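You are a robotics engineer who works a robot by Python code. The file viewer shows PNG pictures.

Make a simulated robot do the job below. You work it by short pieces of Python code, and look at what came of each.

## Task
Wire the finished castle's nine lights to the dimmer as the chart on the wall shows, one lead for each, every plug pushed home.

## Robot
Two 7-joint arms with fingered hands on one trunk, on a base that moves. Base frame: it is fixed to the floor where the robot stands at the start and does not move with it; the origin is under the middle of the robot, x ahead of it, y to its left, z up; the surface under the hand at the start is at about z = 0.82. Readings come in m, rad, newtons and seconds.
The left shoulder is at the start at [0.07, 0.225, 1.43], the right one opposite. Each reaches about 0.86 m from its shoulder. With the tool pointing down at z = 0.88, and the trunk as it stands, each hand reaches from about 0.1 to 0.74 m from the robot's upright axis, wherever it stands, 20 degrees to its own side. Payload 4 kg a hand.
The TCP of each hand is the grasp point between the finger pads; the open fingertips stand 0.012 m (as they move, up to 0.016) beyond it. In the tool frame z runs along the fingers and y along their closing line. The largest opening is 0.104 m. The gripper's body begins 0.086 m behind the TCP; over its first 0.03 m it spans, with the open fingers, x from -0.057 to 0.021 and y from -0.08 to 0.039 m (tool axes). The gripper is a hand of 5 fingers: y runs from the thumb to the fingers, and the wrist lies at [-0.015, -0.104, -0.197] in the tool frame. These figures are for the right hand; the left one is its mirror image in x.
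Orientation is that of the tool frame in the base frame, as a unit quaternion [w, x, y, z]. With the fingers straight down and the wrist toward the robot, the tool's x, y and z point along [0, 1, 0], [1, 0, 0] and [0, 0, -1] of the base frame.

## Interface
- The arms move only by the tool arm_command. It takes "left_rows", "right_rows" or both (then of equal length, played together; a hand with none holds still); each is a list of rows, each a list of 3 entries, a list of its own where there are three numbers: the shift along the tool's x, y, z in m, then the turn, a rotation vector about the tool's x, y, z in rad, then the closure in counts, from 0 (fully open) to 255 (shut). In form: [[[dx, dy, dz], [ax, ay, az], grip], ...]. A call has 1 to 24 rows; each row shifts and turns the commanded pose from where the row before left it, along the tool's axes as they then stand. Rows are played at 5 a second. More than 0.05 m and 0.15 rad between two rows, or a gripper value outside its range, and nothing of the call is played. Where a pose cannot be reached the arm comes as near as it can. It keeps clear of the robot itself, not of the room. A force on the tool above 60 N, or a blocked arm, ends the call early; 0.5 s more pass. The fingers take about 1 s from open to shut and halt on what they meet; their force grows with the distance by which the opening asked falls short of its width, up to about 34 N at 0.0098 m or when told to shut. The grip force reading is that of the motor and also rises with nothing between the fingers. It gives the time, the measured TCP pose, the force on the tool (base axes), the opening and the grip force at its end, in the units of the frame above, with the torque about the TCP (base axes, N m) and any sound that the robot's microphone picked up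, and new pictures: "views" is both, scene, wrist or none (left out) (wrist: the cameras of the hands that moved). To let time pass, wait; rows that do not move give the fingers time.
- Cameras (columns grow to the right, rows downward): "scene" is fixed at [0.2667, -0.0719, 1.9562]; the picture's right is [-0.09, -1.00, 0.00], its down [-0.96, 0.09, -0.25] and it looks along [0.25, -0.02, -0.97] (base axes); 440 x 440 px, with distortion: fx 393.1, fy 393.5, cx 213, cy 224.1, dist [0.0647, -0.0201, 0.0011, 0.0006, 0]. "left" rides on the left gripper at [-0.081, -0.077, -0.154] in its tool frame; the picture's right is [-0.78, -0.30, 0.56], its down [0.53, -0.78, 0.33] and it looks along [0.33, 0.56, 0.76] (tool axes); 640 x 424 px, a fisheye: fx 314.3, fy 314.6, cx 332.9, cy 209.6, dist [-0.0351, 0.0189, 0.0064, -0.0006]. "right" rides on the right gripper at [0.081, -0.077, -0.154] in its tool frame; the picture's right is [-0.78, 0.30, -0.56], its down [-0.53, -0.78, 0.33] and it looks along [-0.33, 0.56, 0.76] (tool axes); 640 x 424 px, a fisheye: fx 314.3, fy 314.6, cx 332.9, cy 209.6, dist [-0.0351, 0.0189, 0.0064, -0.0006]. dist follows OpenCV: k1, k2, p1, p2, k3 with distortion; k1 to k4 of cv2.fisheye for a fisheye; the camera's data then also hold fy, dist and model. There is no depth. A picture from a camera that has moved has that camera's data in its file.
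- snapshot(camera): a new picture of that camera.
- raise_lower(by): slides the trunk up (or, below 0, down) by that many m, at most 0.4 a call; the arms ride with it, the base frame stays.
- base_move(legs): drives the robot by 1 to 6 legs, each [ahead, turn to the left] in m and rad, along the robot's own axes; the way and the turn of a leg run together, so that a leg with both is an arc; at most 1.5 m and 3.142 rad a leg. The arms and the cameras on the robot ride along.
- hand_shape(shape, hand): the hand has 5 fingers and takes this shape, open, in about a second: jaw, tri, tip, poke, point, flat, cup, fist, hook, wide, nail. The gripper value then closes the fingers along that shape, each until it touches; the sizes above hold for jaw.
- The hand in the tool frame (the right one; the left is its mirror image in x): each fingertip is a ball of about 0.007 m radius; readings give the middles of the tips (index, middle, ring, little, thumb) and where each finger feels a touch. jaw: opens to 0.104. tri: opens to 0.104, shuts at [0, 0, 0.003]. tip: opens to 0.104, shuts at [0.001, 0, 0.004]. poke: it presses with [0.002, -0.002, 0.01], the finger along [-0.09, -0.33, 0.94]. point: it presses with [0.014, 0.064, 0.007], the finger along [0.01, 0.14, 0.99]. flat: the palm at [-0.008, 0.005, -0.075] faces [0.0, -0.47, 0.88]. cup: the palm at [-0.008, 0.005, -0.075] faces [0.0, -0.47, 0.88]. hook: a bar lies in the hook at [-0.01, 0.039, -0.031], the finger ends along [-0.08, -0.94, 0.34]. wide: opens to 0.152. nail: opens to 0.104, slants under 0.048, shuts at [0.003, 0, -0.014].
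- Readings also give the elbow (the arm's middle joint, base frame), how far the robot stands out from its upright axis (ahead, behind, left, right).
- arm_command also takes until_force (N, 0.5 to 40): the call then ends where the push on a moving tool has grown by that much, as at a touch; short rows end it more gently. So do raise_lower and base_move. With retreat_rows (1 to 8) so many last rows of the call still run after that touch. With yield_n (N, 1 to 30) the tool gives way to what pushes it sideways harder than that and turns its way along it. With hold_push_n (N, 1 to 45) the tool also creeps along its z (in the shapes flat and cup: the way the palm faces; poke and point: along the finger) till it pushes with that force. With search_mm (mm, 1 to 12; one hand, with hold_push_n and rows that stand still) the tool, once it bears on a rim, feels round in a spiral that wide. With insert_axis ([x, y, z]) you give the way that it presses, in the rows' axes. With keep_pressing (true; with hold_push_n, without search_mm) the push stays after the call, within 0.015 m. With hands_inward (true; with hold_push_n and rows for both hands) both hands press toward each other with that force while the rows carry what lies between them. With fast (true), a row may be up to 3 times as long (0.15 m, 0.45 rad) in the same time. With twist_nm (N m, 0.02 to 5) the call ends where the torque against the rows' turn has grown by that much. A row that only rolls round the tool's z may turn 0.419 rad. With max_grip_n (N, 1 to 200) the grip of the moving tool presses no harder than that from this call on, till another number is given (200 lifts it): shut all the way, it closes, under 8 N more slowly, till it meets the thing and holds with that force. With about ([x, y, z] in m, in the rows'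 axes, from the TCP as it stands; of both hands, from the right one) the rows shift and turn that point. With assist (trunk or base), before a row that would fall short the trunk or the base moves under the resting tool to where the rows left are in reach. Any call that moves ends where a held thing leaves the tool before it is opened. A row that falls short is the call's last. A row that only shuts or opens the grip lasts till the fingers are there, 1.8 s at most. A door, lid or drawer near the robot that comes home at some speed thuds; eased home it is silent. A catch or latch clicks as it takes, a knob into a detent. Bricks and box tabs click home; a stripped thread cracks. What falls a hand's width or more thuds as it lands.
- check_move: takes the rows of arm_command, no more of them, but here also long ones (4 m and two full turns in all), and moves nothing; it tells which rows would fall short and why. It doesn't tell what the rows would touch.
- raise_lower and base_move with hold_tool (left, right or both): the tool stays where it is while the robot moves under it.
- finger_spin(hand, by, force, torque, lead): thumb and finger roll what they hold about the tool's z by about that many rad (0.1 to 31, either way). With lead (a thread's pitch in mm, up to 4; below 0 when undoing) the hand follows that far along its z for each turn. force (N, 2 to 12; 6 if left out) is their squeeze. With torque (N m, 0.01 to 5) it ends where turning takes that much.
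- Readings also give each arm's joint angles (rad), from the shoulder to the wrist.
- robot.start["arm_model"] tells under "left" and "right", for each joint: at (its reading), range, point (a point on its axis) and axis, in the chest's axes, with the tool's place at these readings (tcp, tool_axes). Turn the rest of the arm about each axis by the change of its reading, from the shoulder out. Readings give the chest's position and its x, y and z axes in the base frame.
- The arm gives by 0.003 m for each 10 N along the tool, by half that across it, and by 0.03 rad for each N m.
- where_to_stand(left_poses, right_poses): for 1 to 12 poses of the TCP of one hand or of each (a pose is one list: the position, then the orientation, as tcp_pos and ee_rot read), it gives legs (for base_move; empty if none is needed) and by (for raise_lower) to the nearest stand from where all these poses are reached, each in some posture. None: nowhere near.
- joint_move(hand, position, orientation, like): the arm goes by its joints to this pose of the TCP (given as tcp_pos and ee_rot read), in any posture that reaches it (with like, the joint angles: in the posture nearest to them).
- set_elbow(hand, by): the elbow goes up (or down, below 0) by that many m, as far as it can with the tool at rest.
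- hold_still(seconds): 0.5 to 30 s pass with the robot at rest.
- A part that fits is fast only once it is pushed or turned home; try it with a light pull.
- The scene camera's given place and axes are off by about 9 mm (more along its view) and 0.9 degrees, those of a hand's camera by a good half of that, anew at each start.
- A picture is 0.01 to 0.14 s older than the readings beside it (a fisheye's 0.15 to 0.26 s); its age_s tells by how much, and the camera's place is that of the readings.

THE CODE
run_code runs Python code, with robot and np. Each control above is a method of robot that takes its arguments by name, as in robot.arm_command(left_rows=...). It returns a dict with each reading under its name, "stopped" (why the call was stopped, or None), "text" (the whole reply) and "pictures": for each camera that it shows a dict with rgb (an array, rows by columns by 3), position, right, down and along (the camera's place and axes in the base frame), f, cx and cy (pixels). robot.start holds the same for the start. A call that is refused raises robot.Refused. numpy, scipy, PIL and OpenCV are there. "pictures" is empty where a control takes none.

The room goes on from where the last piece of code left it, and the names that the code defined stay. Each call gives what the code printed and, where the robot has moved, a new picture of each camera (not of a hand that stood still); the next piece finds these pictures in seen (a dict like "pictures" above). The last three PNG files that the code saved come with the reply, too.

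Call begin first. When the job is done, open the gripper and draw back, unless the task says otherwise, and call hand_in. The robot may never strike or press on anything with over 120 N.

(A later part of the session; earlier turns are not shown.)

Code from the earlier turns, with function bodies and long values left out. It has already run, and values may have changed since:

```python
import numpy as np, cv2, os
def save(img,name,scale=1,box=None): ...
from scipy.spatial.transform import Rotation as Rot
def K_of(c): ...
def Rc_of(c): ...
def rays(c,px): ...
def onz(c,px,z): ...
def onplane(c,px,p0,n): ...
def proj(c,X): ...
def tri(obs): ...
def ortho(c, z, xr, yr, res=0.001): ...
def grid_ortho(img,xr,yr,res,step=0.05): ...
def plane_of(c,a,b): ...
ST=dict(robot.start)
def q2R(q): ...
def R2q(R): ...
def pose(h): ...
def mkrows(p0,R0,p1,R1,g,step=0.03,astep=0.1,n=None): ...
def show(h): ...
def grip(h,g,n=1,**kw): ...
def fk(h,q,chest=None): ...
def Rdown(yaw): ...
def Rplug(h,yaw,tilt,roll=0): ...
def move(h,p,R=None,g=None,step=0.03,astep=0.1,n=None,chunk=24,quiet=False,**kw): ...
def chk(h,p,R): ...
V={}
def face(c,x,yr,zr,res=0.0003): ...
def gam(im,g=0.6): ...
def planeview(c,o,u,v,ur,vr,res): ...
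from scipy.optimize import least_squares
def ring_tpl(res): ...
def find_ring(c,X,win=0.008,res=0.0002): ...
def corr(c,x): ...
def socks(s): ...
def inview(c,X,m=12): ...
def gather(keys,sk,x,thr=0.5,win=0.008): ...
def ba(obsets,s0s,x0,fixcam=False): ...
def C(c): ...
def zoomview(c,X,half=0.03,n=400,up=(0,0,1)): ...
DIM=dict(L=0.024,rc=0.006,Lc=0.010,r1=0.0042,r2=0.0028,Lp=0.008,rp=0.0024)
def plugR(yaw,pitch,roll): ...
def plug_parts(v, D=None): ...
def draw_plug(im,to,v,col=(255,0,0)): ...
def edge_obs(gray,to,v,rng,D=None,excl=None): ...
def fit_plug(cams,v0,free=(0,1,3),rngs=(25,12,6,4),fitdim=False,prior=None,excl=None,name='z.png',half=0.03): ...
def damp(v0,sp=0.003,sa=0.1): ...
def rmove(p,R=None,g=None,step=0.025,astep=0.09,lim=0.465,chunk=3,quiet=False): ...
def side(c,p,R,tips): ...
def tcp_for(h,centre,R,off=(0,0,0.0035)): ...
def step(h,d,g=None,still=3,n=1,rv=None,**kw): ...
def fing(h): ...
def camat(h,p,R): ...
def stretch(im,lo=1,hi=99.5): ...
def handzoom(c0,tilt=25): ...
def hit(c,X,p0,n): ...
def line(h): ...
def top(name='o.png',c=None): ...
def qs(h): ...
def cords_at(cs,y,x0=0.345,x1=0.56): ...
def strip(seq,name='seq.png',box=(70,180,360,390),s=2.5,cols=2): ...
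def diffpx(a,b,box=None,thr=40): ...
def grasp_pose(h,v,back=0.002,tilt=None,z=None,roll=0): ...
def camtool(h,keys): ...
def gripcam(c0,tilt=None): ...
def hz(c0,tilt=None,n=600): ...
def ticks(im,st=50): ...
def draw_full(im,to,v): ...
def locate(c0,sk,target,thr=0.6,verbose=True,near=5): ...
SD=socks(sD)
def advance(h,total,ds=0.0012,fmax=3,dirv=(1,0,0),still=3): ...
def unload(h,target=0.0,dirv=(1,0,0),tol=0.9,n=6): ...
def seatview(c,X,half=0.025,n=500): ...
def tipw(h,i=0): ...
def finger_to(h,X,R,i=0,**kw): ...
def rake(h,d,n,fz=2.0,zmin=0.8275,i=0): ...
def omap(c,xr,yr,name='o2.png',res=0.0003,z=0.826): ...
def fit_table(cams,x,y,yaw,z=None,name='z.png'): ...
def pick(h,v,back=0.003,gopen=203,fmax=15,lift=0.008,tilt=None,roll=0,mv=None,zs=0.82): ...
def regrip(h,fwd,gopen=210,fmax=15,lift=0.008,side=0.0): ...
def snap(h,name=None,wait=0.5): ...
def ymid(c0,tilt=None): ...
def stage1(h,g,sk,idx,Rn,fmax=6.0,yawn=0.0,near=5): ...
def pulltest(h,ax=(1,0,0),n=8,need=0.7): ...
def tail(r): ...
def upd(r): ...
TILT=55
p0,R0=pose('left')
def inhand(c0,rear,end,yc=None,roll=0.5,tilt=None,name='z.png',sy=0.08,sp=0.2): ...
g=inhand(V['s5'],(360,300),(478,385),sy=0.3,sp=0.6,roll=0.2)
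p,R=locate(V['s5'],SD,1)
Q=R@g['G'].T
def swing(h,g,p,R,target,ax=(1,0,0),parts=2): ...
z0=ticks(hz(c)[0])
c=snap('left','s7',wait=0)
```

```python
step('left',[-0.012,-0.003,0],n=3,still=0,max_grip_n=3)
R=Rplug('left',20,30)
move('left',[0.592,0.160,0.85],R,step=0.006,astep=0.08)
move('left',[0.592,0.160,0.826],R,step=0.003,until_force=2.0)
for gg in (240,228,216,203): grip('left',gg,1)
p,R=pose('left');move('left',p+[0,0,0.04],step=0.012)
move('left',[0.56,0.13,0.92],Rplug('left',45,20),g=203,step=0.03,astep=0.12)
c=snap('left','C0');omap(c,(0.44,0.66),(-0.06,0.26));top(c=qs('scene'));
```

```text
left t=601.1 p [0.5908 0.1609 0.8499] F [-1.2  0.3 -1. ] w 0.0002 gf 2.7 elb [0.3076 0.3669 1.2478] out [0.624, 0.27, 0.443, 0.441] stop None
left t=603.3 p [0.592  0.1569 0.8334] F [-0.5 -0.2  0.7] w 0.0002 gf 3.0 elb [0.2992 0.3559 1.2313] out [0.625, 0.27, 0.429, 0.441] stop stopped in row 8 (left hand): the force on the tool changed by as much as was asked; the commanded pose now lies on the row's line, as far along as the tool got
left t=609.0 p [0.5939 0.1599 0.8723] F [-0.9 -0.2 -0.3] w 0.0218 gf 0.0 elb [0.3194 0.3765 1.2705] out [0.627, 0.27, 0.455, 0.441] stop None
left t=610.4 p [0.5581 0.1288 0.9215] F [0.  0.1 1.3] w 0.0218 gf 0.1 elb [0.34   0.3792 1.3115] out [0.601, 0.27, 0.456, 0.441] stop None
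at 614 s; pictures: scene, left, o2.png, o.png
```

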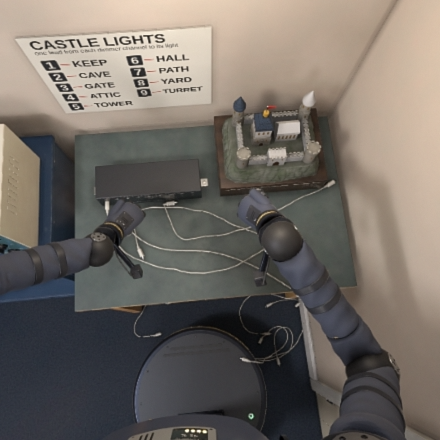

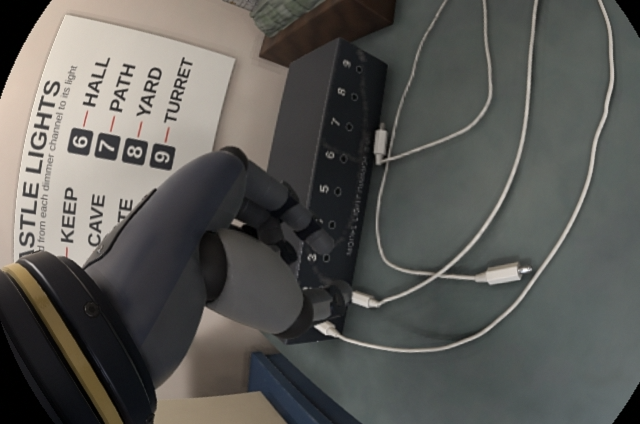

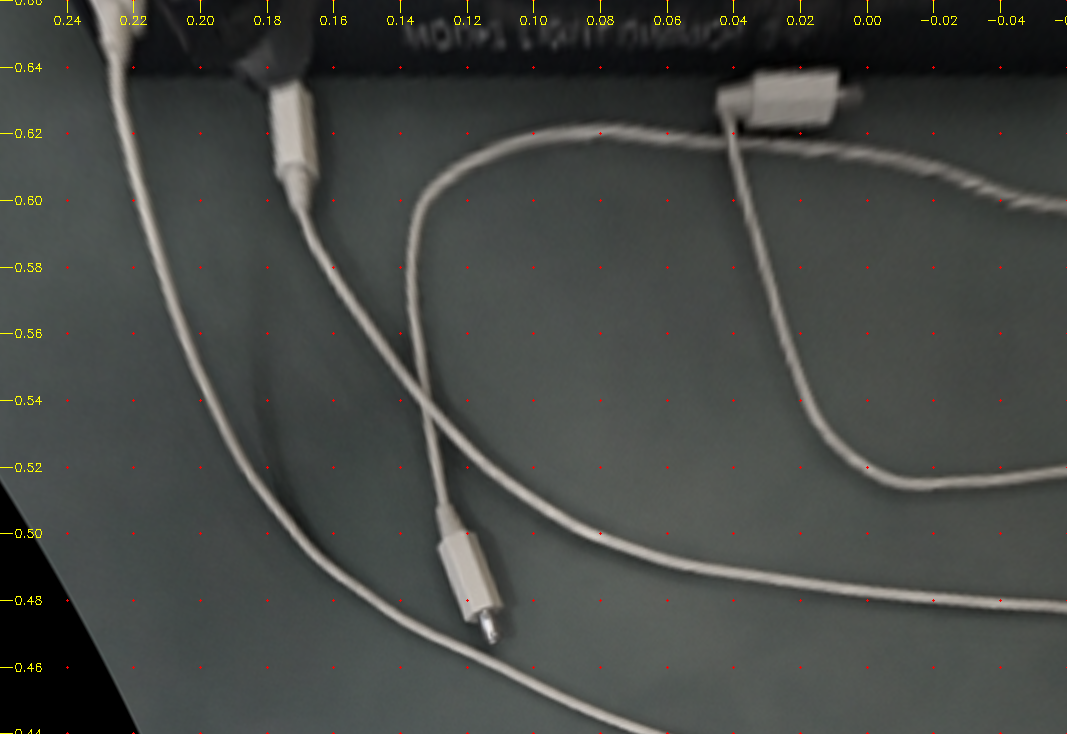

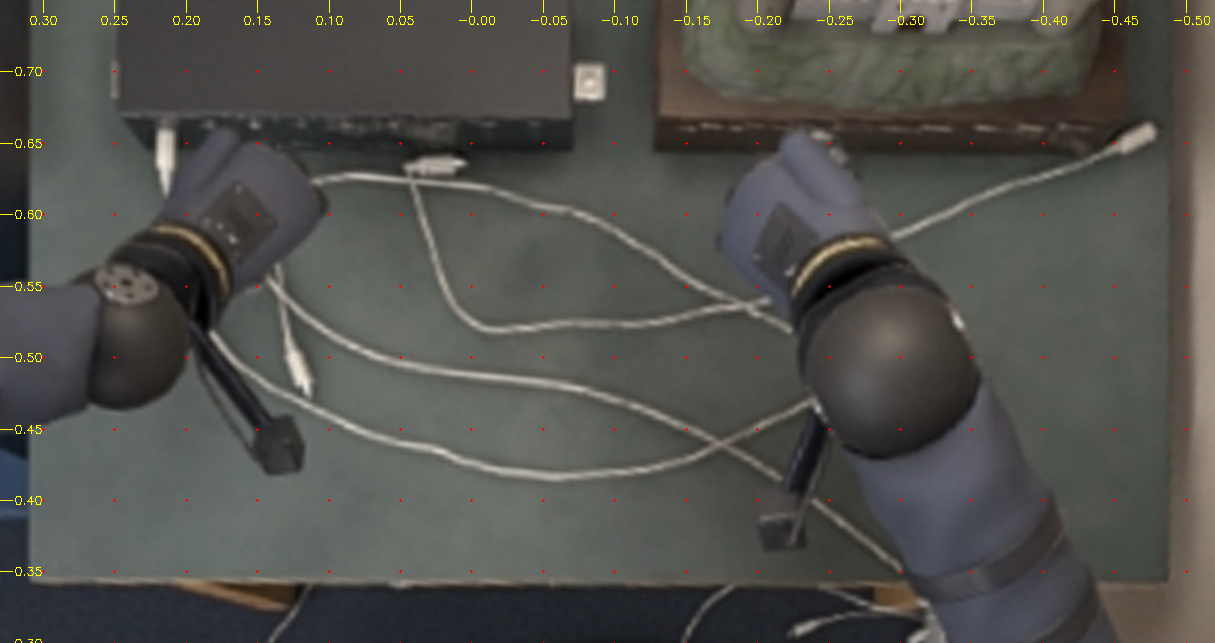

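```python
vC=fit_table(['C0'],0.620,0.172,3,name='f.png')
v2=vC.copy();v2[3]=np.radians(22);v2[0]=min(v2[0],0.6205)
pick('left',v2,back=0.001,gopen=206,fmax=8)
```

```text
plug [0.6192 0.1718 0.8265] [4.6 0.  0. ] n [40] med 0.76
left t=618.9 p [0.6147 0.1695 0.8772] F [ 0.1  1.1 -1.1] w 0.0218 gf 0.0 elb [0.3042 0.3588 1.2388] out [0.635, 0.27, 0.438, 0.44] stop None
  p [0.6165 0.1716 0.8346] F [0.11, 0.16, -0.31] T [0.01, 0.04, -0.01] w 0.0219 gf 0.1 
  tips [0.6263 0.1567 0.8324] [0.6123 0.1887 0.8329] None
too high, not closing
at 624 s; pictures: scene, left, f.png, z.png
```

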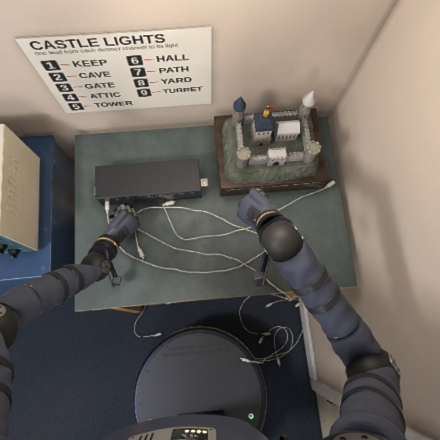

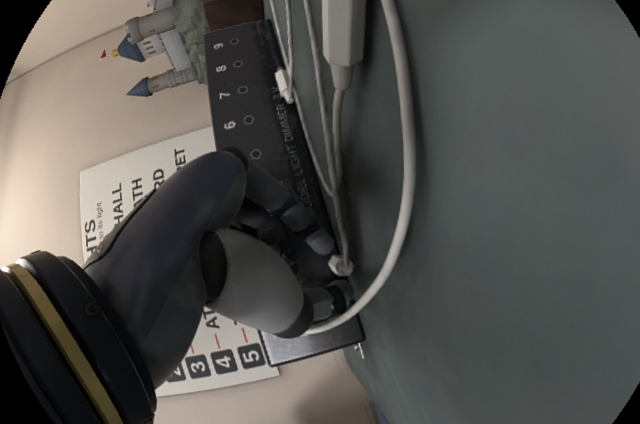

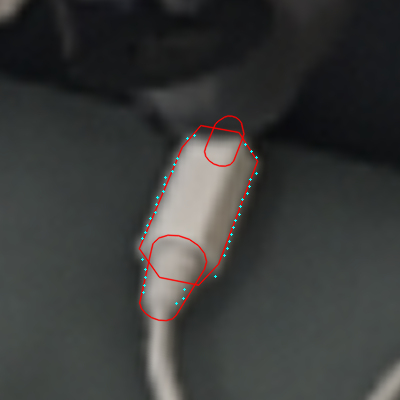

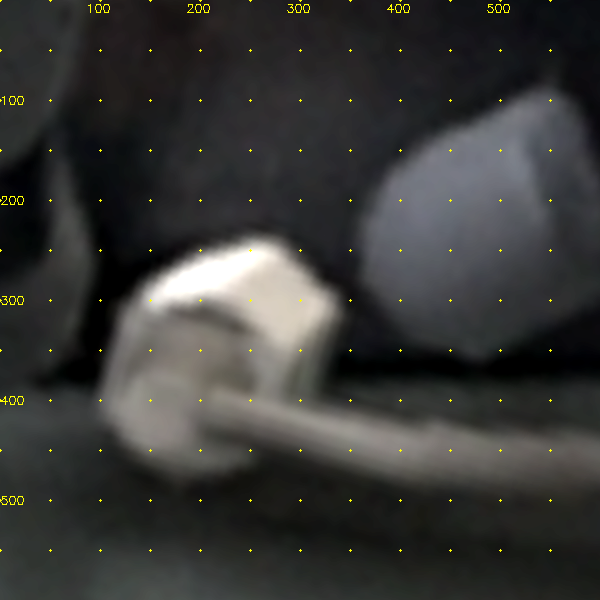

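```python
def touchdown(h,fz=2.2,n=8,ds=0.0015):
    for i in range(n):
        step(h,[0,0,-ds],still=3);line(h)
        if ST['stopped'] or ST['short'] or np.linalg.norm(ST[h+'_mean force'])>fz: break
    print('  tips',tipw(h,0),tipw(h,4),ST.get(h+'_touch'))
def closelift(h,fmax=8,lift=0.008,back=0):
    c=snap(h,'pre',wait=0);z0=ticks(hz(c)[0])
    r=grip(h,255,3,max_grip_n=fmax);line(h)
    r=step(h,[-back,0,lift],n=4,still=3);line(h);fing(h)
    c=snap(h,'held',wait=0);save(np.hstack([z0,ticks(hz(c)[0])]),'z.png')
touchdown('left')
if max(tipw('left',0)[2],tipw('left',4)[2])<0.8295: closelift('left',back=0.006)
```

```text
p [0.616  0.1719 0.8313] F [0.3, 0.28, -0.03] T [0.01, -0.02, 0.02] w 0.0219 gf 0.1 
  p [0.617  0.1705 0.8294] F [-0.09, -0.13, 0.05] T [-0.02, 0.01, 0.01] w 0.0219 gf 0.1 
  p [0.617  0.1723 0.8294] F [0.02, 0.18, 1.29] T [0.02, 0.01, 0.02] w 0.0213 gf 0.0 
  p [0.6167 0.172  0.8293] F [-0.61, 0.43, 5.11] T [0.03, -0.05, 0.04] w 0.0187 gf 0.0 
  tips [0.6266 0.1571 0.8271] [0.6131 0.19   0.828 ] [[-0.0031, 0.0181, 0.0119], None, None, None, [-0.0035, -0.0212, 0.0117]]
  p [0.6172 0.169  0.8294] F [-0.15, -0.98, 5.77] T [-0.08, -0.08, -0.04] w 0.006 gf 7.9 
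  p [0.6103 0.1711 0.8351] F [0.13, 0.19, 0.13] T [0.01, 0.01, 0.0] w 0.0067 gf 3.2 
  w 0.0067 gf 3.2 idx [-0.001, 0.0109, 0.0048] th [0.001, -0.0113, 0.0028] touch [[-0.001, 0.0062, 0.0052], None, None, None, [-0.0016, -0.0063, 0.0034]] F [0.13, 0.19, 0.13]
at 635 s; pictures: scene, left, z.png
```

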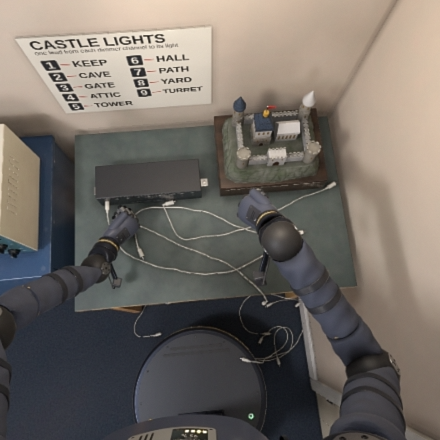

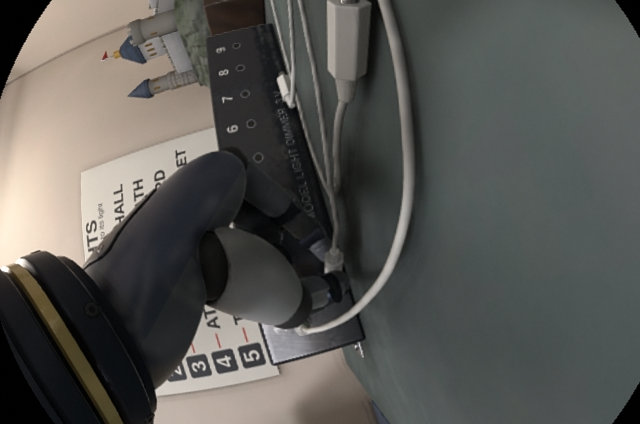

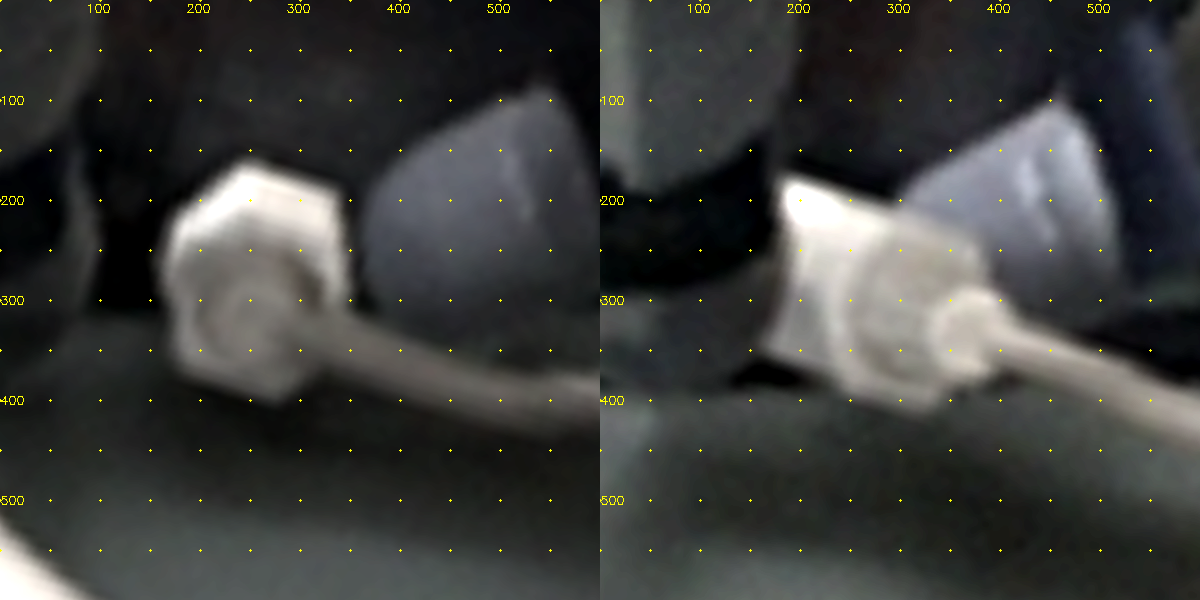

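```python
g=inhand(V['held'],(308,312),(368,332),name=None,sy=0.15)
move('left',[0.604,0.168,0.866],step=0.01)
move('left',[0.603,SD[1][1]-0.001,0.865],Rplug('left',5,55),step=0.01,astep=0.1)
c=snap('left','held');fing('left');save(ticks(hz(c)[0]),'z.png')
```

```text
centre [ 3.5  0.  -3.4] yaw,pitch [-6.9 -1.1] pin [22.9 -2.3 -3.8] axis above tips -1.2, centre ahead of tips 0.5
left t=639.2 p [0.6037 0.1673 0.8671] F [ 0.8 -0.3  0.1] w 0.0067 gf 4.1 elb [0.2985 0.3608 1.234 ] out [0.622, 0.27, 0.438, 0.441] stop None
left t=640.5 p [0.603  0.1711 0.8639] F [0.3 0.4 0.6] w 0.0067 gf 3.8 elb [0.3023 0.3676 1.2447] out [0.62, 0.27, 0.446, 0.441] stop None
  w 0.0067 gf 3.0 idx [-0.0009, 0.0108, 0.004] th [0.001, -0.0113, 0.0028] touch [[-0.0007, 0.0052, 0.0045], None, None, None, [-0.0021, -0.0055, 0.0023]] F [0.0, 0.17, -0.01]
at 642 s; pictures: scene, left, z.png
```

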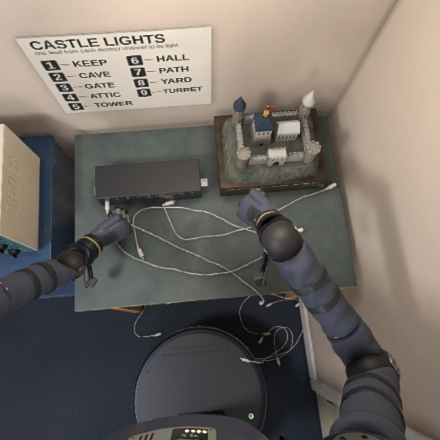

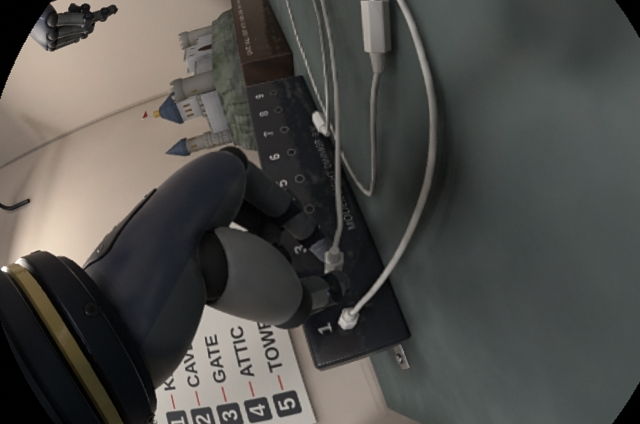

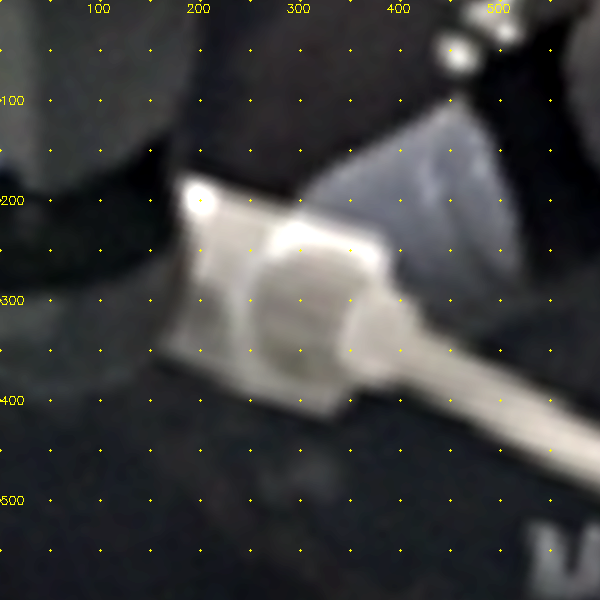

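```python
def push(h,ax=(1,0,0),F=12.5,grip_n=13,dist=0.018,ds=0.002,back=0.005):
    p,R=pose(h);ax=np.array(ax,float);n=int(round(dist/ds))
    d=list(map(float,R.T@ax*ds));b=list(map(float,-R.T@ax*back/2))
    rows=[[d,[0,0,0],255]]*n+[[b,[0,0,0],255]]*2
    r=upd(robot.arm_command(**{h+'_rows':rows},until_force=F,retreat_rows=2,max_grip_n=grip_n));hd=ST['heard'];show(h)
    step(h,[0,0,0],still=2);line(h);hd+=ST['heard']
    return 'snap' in hd
g=inhand(V['held'],(312,312),(378,337),name='f.png',sy=0.15,roll=0.15)
res=stage1('left',g,SD,1,Rplug('left',0,55),fmax=1.2)
if res=='force':
    print('snap:',push('left'));fing('left')
    c=snap('left','s3',wait=0);save(np.hstack([ticks(hz(V['s2'])[0]),ticks(hz(c)[0])]),'z.png')
```

```text
centre [ 3.6  0.1 -3.1] yaw,pitch [-5.1  0.5] pin [23.  -1.6 -2.9] axis above tips -1.2, centre ahead of tips 0.8
  rings [(4, 0.62), (5, 0.69), (6, 0.75), (7, 0.69)] shift [-0.5861 -0.1437 -0.5003] res 0.7
  err mm [ 2.0363 -0.8195  0.4275]
  p [0.6155 0.1742 0.8652] F [-0.11, -0.1, -0.05] T [-0.02, -0.02, -0.03] w 0.0068 gf 3.0 
  p [0.6161 0.1733 0.8643] F [0.01, -0.54, -0.03] T [-0.01, 0.02, 0.02] w 0.0068 gf 3.5 
  p [0.6184 0.172  0.8659] F [-0.58, -0.25, -0.24] T [-0.04, -0.01, -0.02] w 0.006 gf 4.0 
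  p [0.6189 0.1729 0.8655] F [-1.07, -0.4, 0.0] T [0.03, -0.03, 0.01] w 0.0063 gf 3.9 
  p [0.6196 0.1722 0.8654] F [-2.4, -0.79, 0.25] T [-0.01, -0.01, -0.05] w 0.0051 gf 7.8 
  rings [(4, 0.66), (5, 0.66), (6, 0.73), (7, 0.75)] shift [ 0.0334 -0.2334 -0.0524] res 0.9
force TCP past first-touch position (mm) [ 4.3526 -0.1131  0.5193]
!! heard: snap
left t=657.2 p [0.6287 0.1724 0.8651] F [-1.6  0.1 -0.4] w 0.0075 gf 11.2 elb [0.312  0.3491 1.2487] out [0.643, 0.27, 0.424, 0.44] stop None
  p [0.6284 0.1723 0.8654] F [-1.24, -0.41, 0.77] T [-0.07, 0.01, -0.01] w 0.0059 gf 6.3 
snap: True
  w 0.0059 gf 6.3 idx [-0.0011, 0.0113, 0.004] th [-0.0004, -0.0102, 0.0023] touch [[-0.0014, 0.0052, 0.0049], None, None, None, [-0.0008, -0.0047, 0.0037]] F [-1.24, -0.41, 0.77]
at 659 s; pictures: scene, left, f.png, z.png
```

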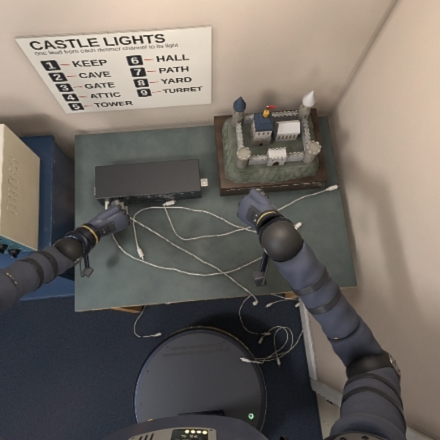

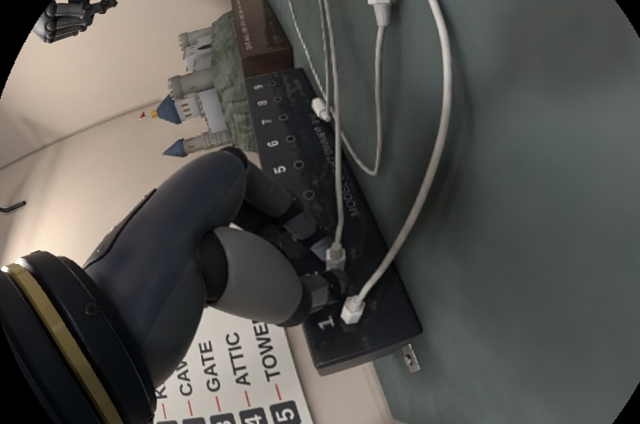

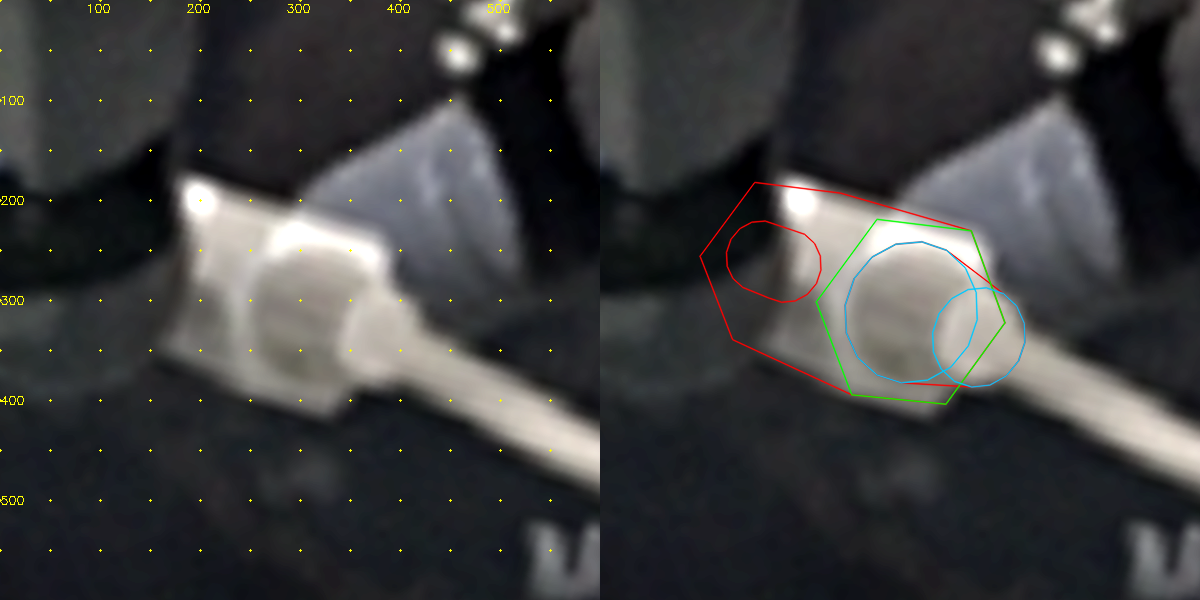

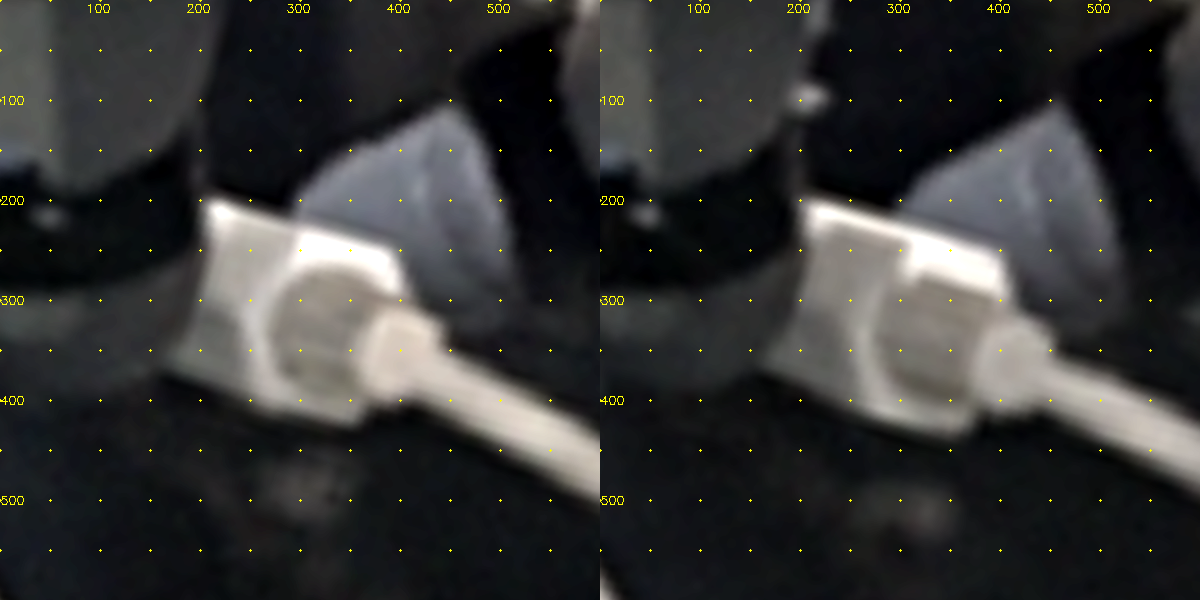

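```python
def release(h,ax=(1,0,0),g=213):
    ax=np.array(ax,float)
    for i in range(4):
        f=np.dot(ST[h+'_mean force'],ax)
        if f>1.5: break
        step(h,-ax*min(0.003,(2.3-f)*0.0007),still=3);line(h)
    pull=np.dot(ST[h+'_mean force'],ax)
    step(h,ax*max(pull,0)*0.0005,still=1)
    step(h,[0,0,0],g=g,still=2);line(h)
    p,R=pose(h);move(h,p-ax*0.004+[0,0,0.03],step=0.008,until_force=4)
    return pull
print('pull held',release('left'))
move('left',[0.61,0.13,0.92],Rplug('left',35,30),g=203,step=0.03,astep=0.12)
c=snap('left','C9');save(np.vstack([seatview(c,SD[0]),seatview(c,SD[1])]),'z.png');top(c=qs('scene'));
```

```text
p [0.6277 0.1716 0.8656] F [3.22, -0.72, 0.68] T [-0.01, 0.02, -0.02] w 0.0043 gf 12.8 
  p [0.6281 0.1714 0.8653] F [-0.11, -0.22, 0.28] T [0.03, 0.0, -0.01] w 0.0181 gf 0.0 
left t=667.9 p [0.6226 0.1721 0.8934] F [ 0.1 -0.2  0. ] w 0.0181 gf 0.1 elb [0.3093 0.3783 1.2713] out [0.638, 0.27, 0.456, 0.44] stop None
pull held 3.22
left t=669.7 p [0.6112 0.1299 0.9204] F [0.7 0.3 0.1] w 0.0214 gf 0.0 elb [0.3585 0.3422 1.3226] out [0.646, 0.27, 0.425, 0.441] stop None
at 672 s; pictures: scene, left, z.png, o.png
```

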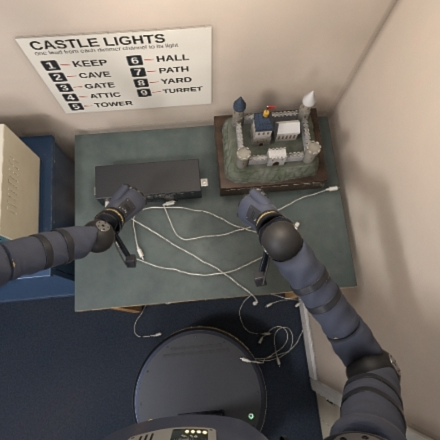

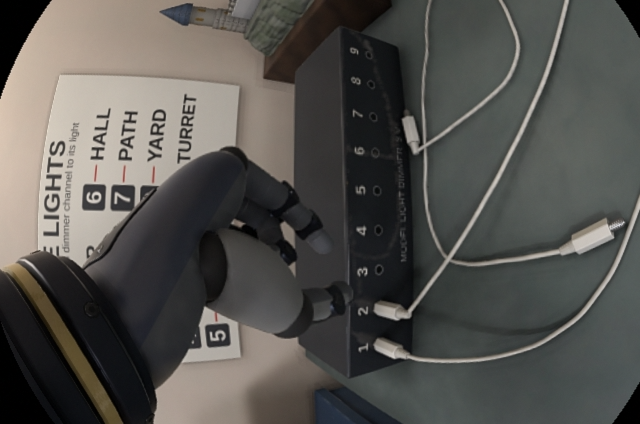

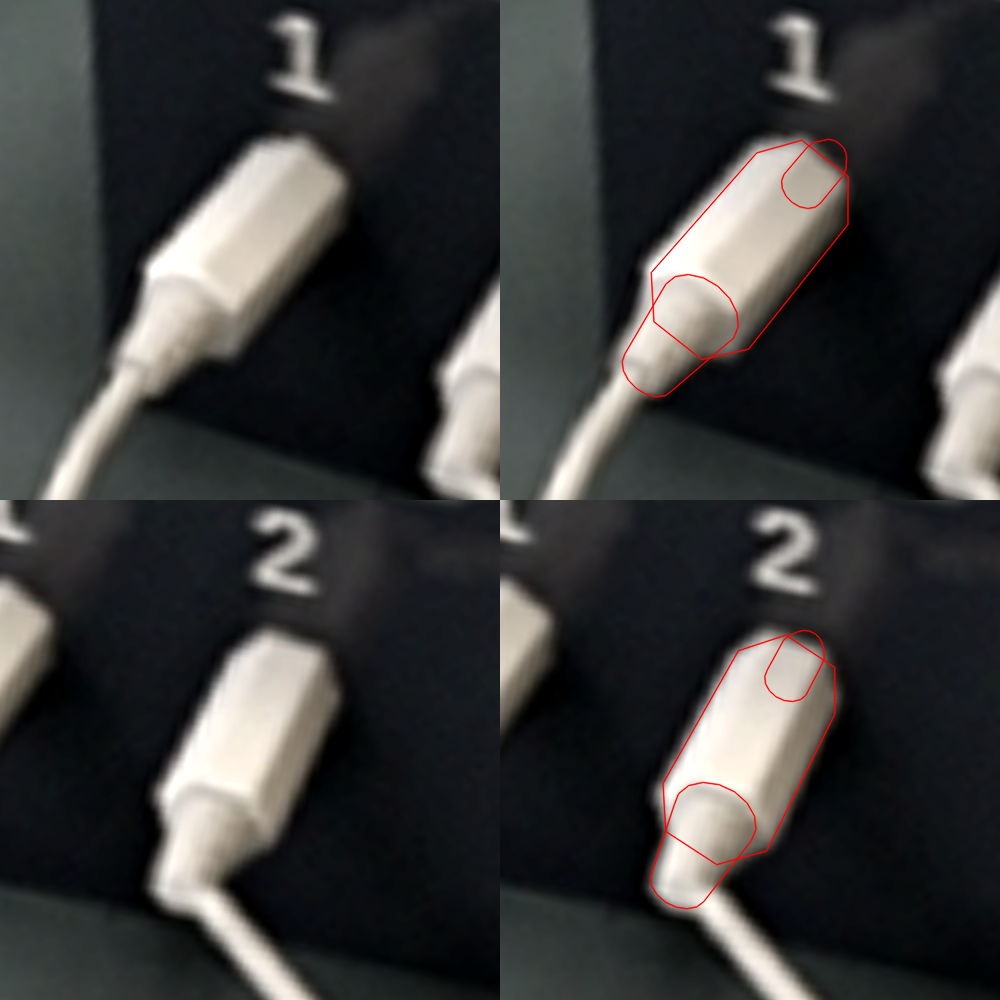

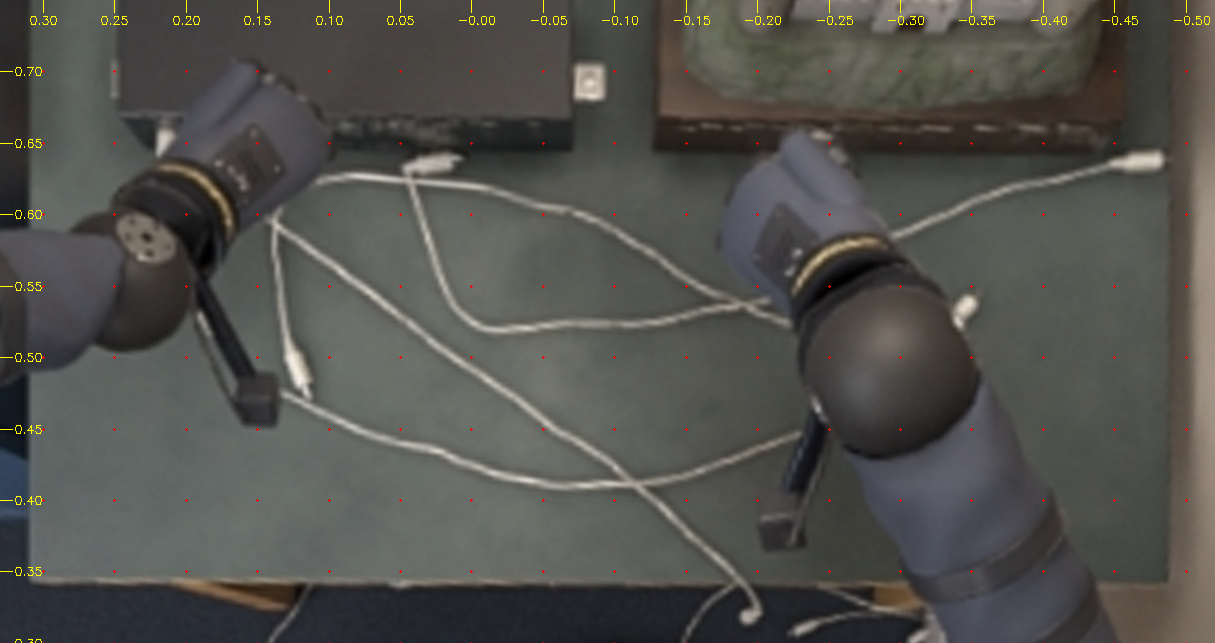

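```python
Rpost=Rplug('left',45,10,10)
print(chk('left',[0.375,-0.04,0.84],Rpost))
move('left',[0.50,0.03,0.93],Rpost,g=120,step=0.04,astep=0.13)
cs=qs('scene');print(cords_at(cs,-0.06),cords_at(cs,-0.10),cords_at(cs,-0.14));top(c=cs);
```

```text
every row is in reach
left fingertips at the last pose, as now bent (base frame): [[0.386, -0.053, 0.834], [0.379, -0.044, 0.889], [0.388, -0.033, 0.901], [0.396, -0.026, 0.909], [0.362, -0.028, 0.841]]
left t=676.0 p [0.4992 0.0303 0.9292] F [-0.7  0.3  0. ] w 0.0537 gf 0.1 elb [0.3802 0.2977 1.3376] out [0.561, 0.27, 0.374, 0.44] stop None
[np.float64(0.408), np.float64(0.445), np.float64(0.522)] [np.float64(0.41), np.float64(0.421), np.float64(0.424), np.float64(0.522)] [np.float64(0.386), np.float64(0.389), np.float64(0.392), np.float64(0.414), np.float64(0.525)]
at 677 s; pictures: scene, left, o.png
```

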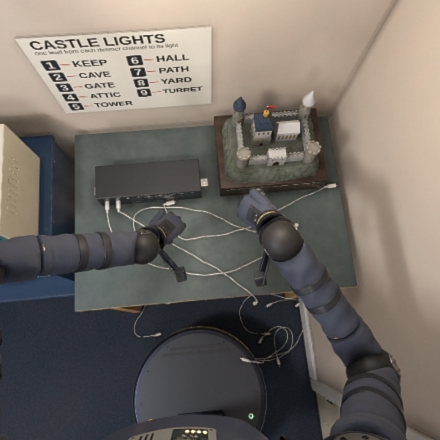

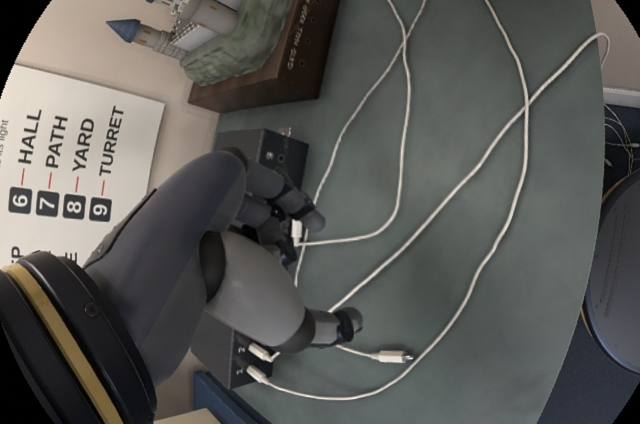

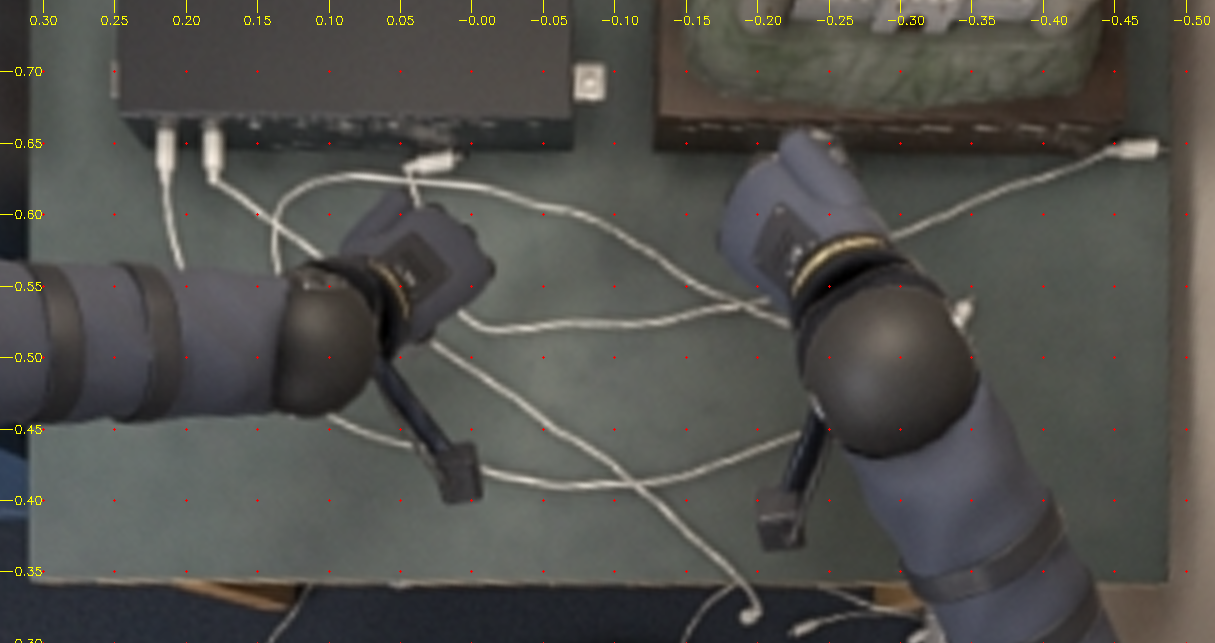

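```python
move('left',[0.56,0.02,0.92],Rplug('left',20,25),g=208,step=0.04,astep=0.13)
c=snap('left','A0');omap(c,(0.44,0.66),(-0.16,0.16),z=0.825);
```

```text
left t=680.8 p [0.5602 0.0184 0.9206] F [-0.5 -0.1 -0.8] w 0.0183 gf 0.1 elb [0.3657 0.3075 1.308 ] out [0.6, 0.27, 0.388, 0.441] stop None
at 682 s; pictures: scene, left, o2.png
```

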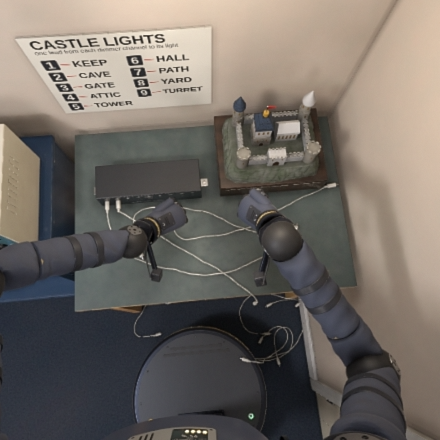

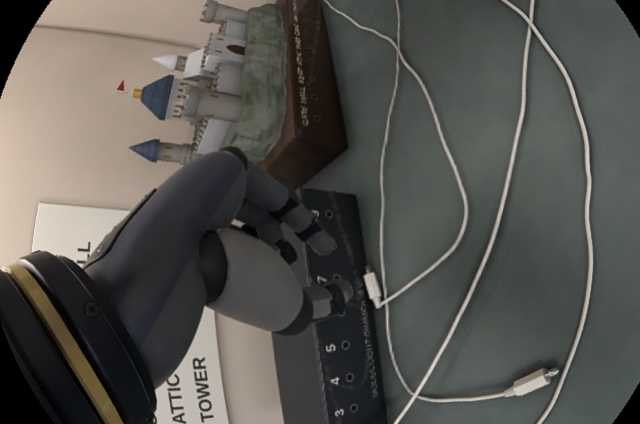

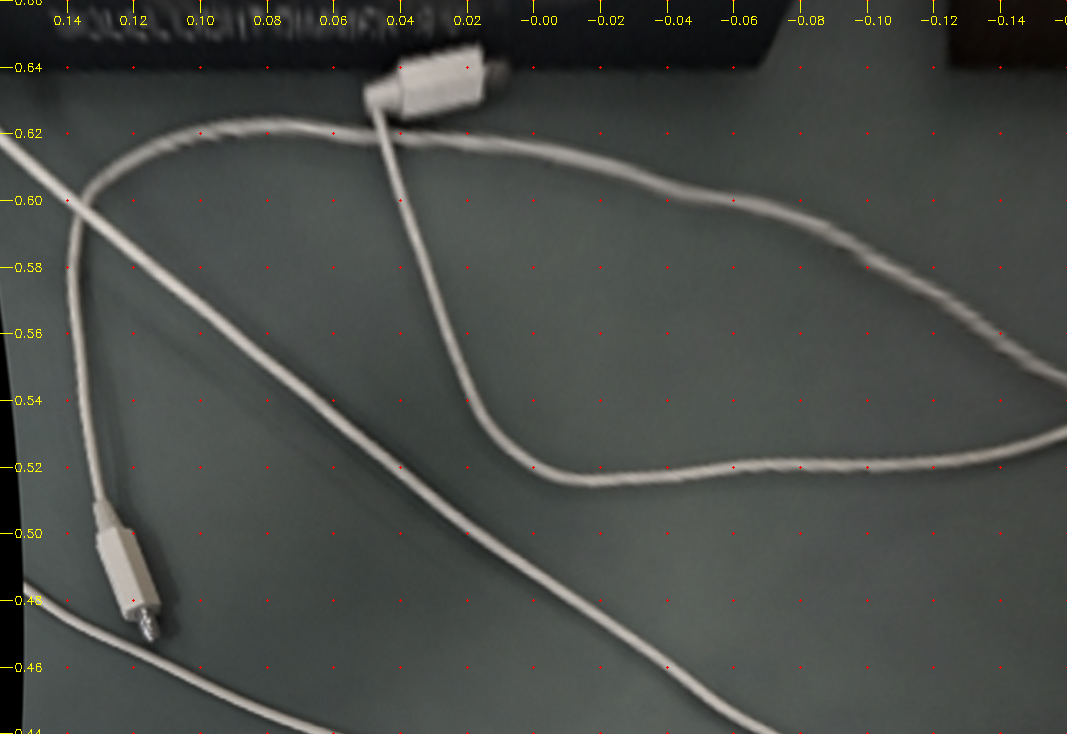

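```python
def cordpinch(h,x,y,yaw,tilt=52,mv=None,zs=0.82,gopen=208):
    vv=np.array([x,y,0.825,np.radians(yaw),0,0])
    p,R=grasp_pose(h,vv,0,tilt,z=zs+0.04)
    (mv or (lambda *a,**k:move(h,*a,**k)))(p+[0,0,0.02],R,g=gopen,step=0.03,astep=0.12)
    move(h,p+[0,0,-0.022],R,step=0.012,quiet=True)
    p,R=grasp_pose(h,vv,0,tilt,z=zs+0.002)
    move(h,p,R,step=0.002,until_force=3,quiet=True)
    step(h,[0,0,-0.0005],still=3);line(h)
    if tipw(h,0)[2]>zs+0.0095: touchdown(h,1.5)
    c=snap(h,'pre',wait=0);z0=ticks(hz(c,tilt)[0])
    grip(h,248,3,max_grip_n=4);line(h);fing(h)
    c=snap(h,'held',wait=0);save(np.hstack([z0,ticks(hz(c,tilt)[0])]),'z.png')
cordpinch('left',0.598,0.0395,17)
step('left',[-0.06,-0.008,0.002],n=12,still=2);line('left')
grip('left',203,1)
p,R=pose('left');move('left',p+[0,0,0.04],step=0.012)
move('left',[0.55,0.02,0.92],Rplug('left',20,25),g=206,step=0.04,astep=0.13)
c=snap('left','A0');omap(c,(0.44,0.66),(-0.16,0.16));
```

```text
left t=686.1 p [0.5952 0.0387 0.8832] F [-0.1 -0.1 -0.5] w 0.0183 gf 0.0 elb [0.3136 0.2992 1.2254] out [0.616, 0.27, 0.377, 0.44] stop None
  p [0.5962 0.0385 0.8308] F [-0.58, 0.24, 1.53] T [0.0, 0.01, 0.01] w 0.0187 gf 0.1 
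  p [0.5956 0.0371 0.8312] F [0.55, -0.96, 2.78] T [-0.01, -0.01, 0.0] w 0.0036 gf 4.0 
  w 0.0036 gf 4.0 idx [-0.0017, 0.006, 0.0035] th [0.0, -0.0047, 0.0009] touch [[-0.004, 0.008, 0.0114], None, None, None, None] F [0.55, -0.96, 2.78]
  p [0.5952 0.0387 0.8304] F None T [-0.01, -0.02, 0.04] w 0.0037 gf 0.1 stopped in row 1 (left hand): the held thing left the tool; the commanded pose is now the measured one
left t=698.1 p [0.5945 0.0389 0.8698] F [-0.2  1.3  0.3] w 0.023 gf 0.1 elb [0.3086 0.2956 1.2155] out [0.616, 0.27, 0.371, 0.44] stop None
left t=699.5 p [0.5504 0.0204 0.9189] F [-0.1  0.   1. ] w 0.021 gf 0.0 elb [0.3592 0.3187 1.3013] out [0.59, 0.27, 0.398, 0.44] stop None
at 701 s; pictures: scene, left, z.png, o2.png
```

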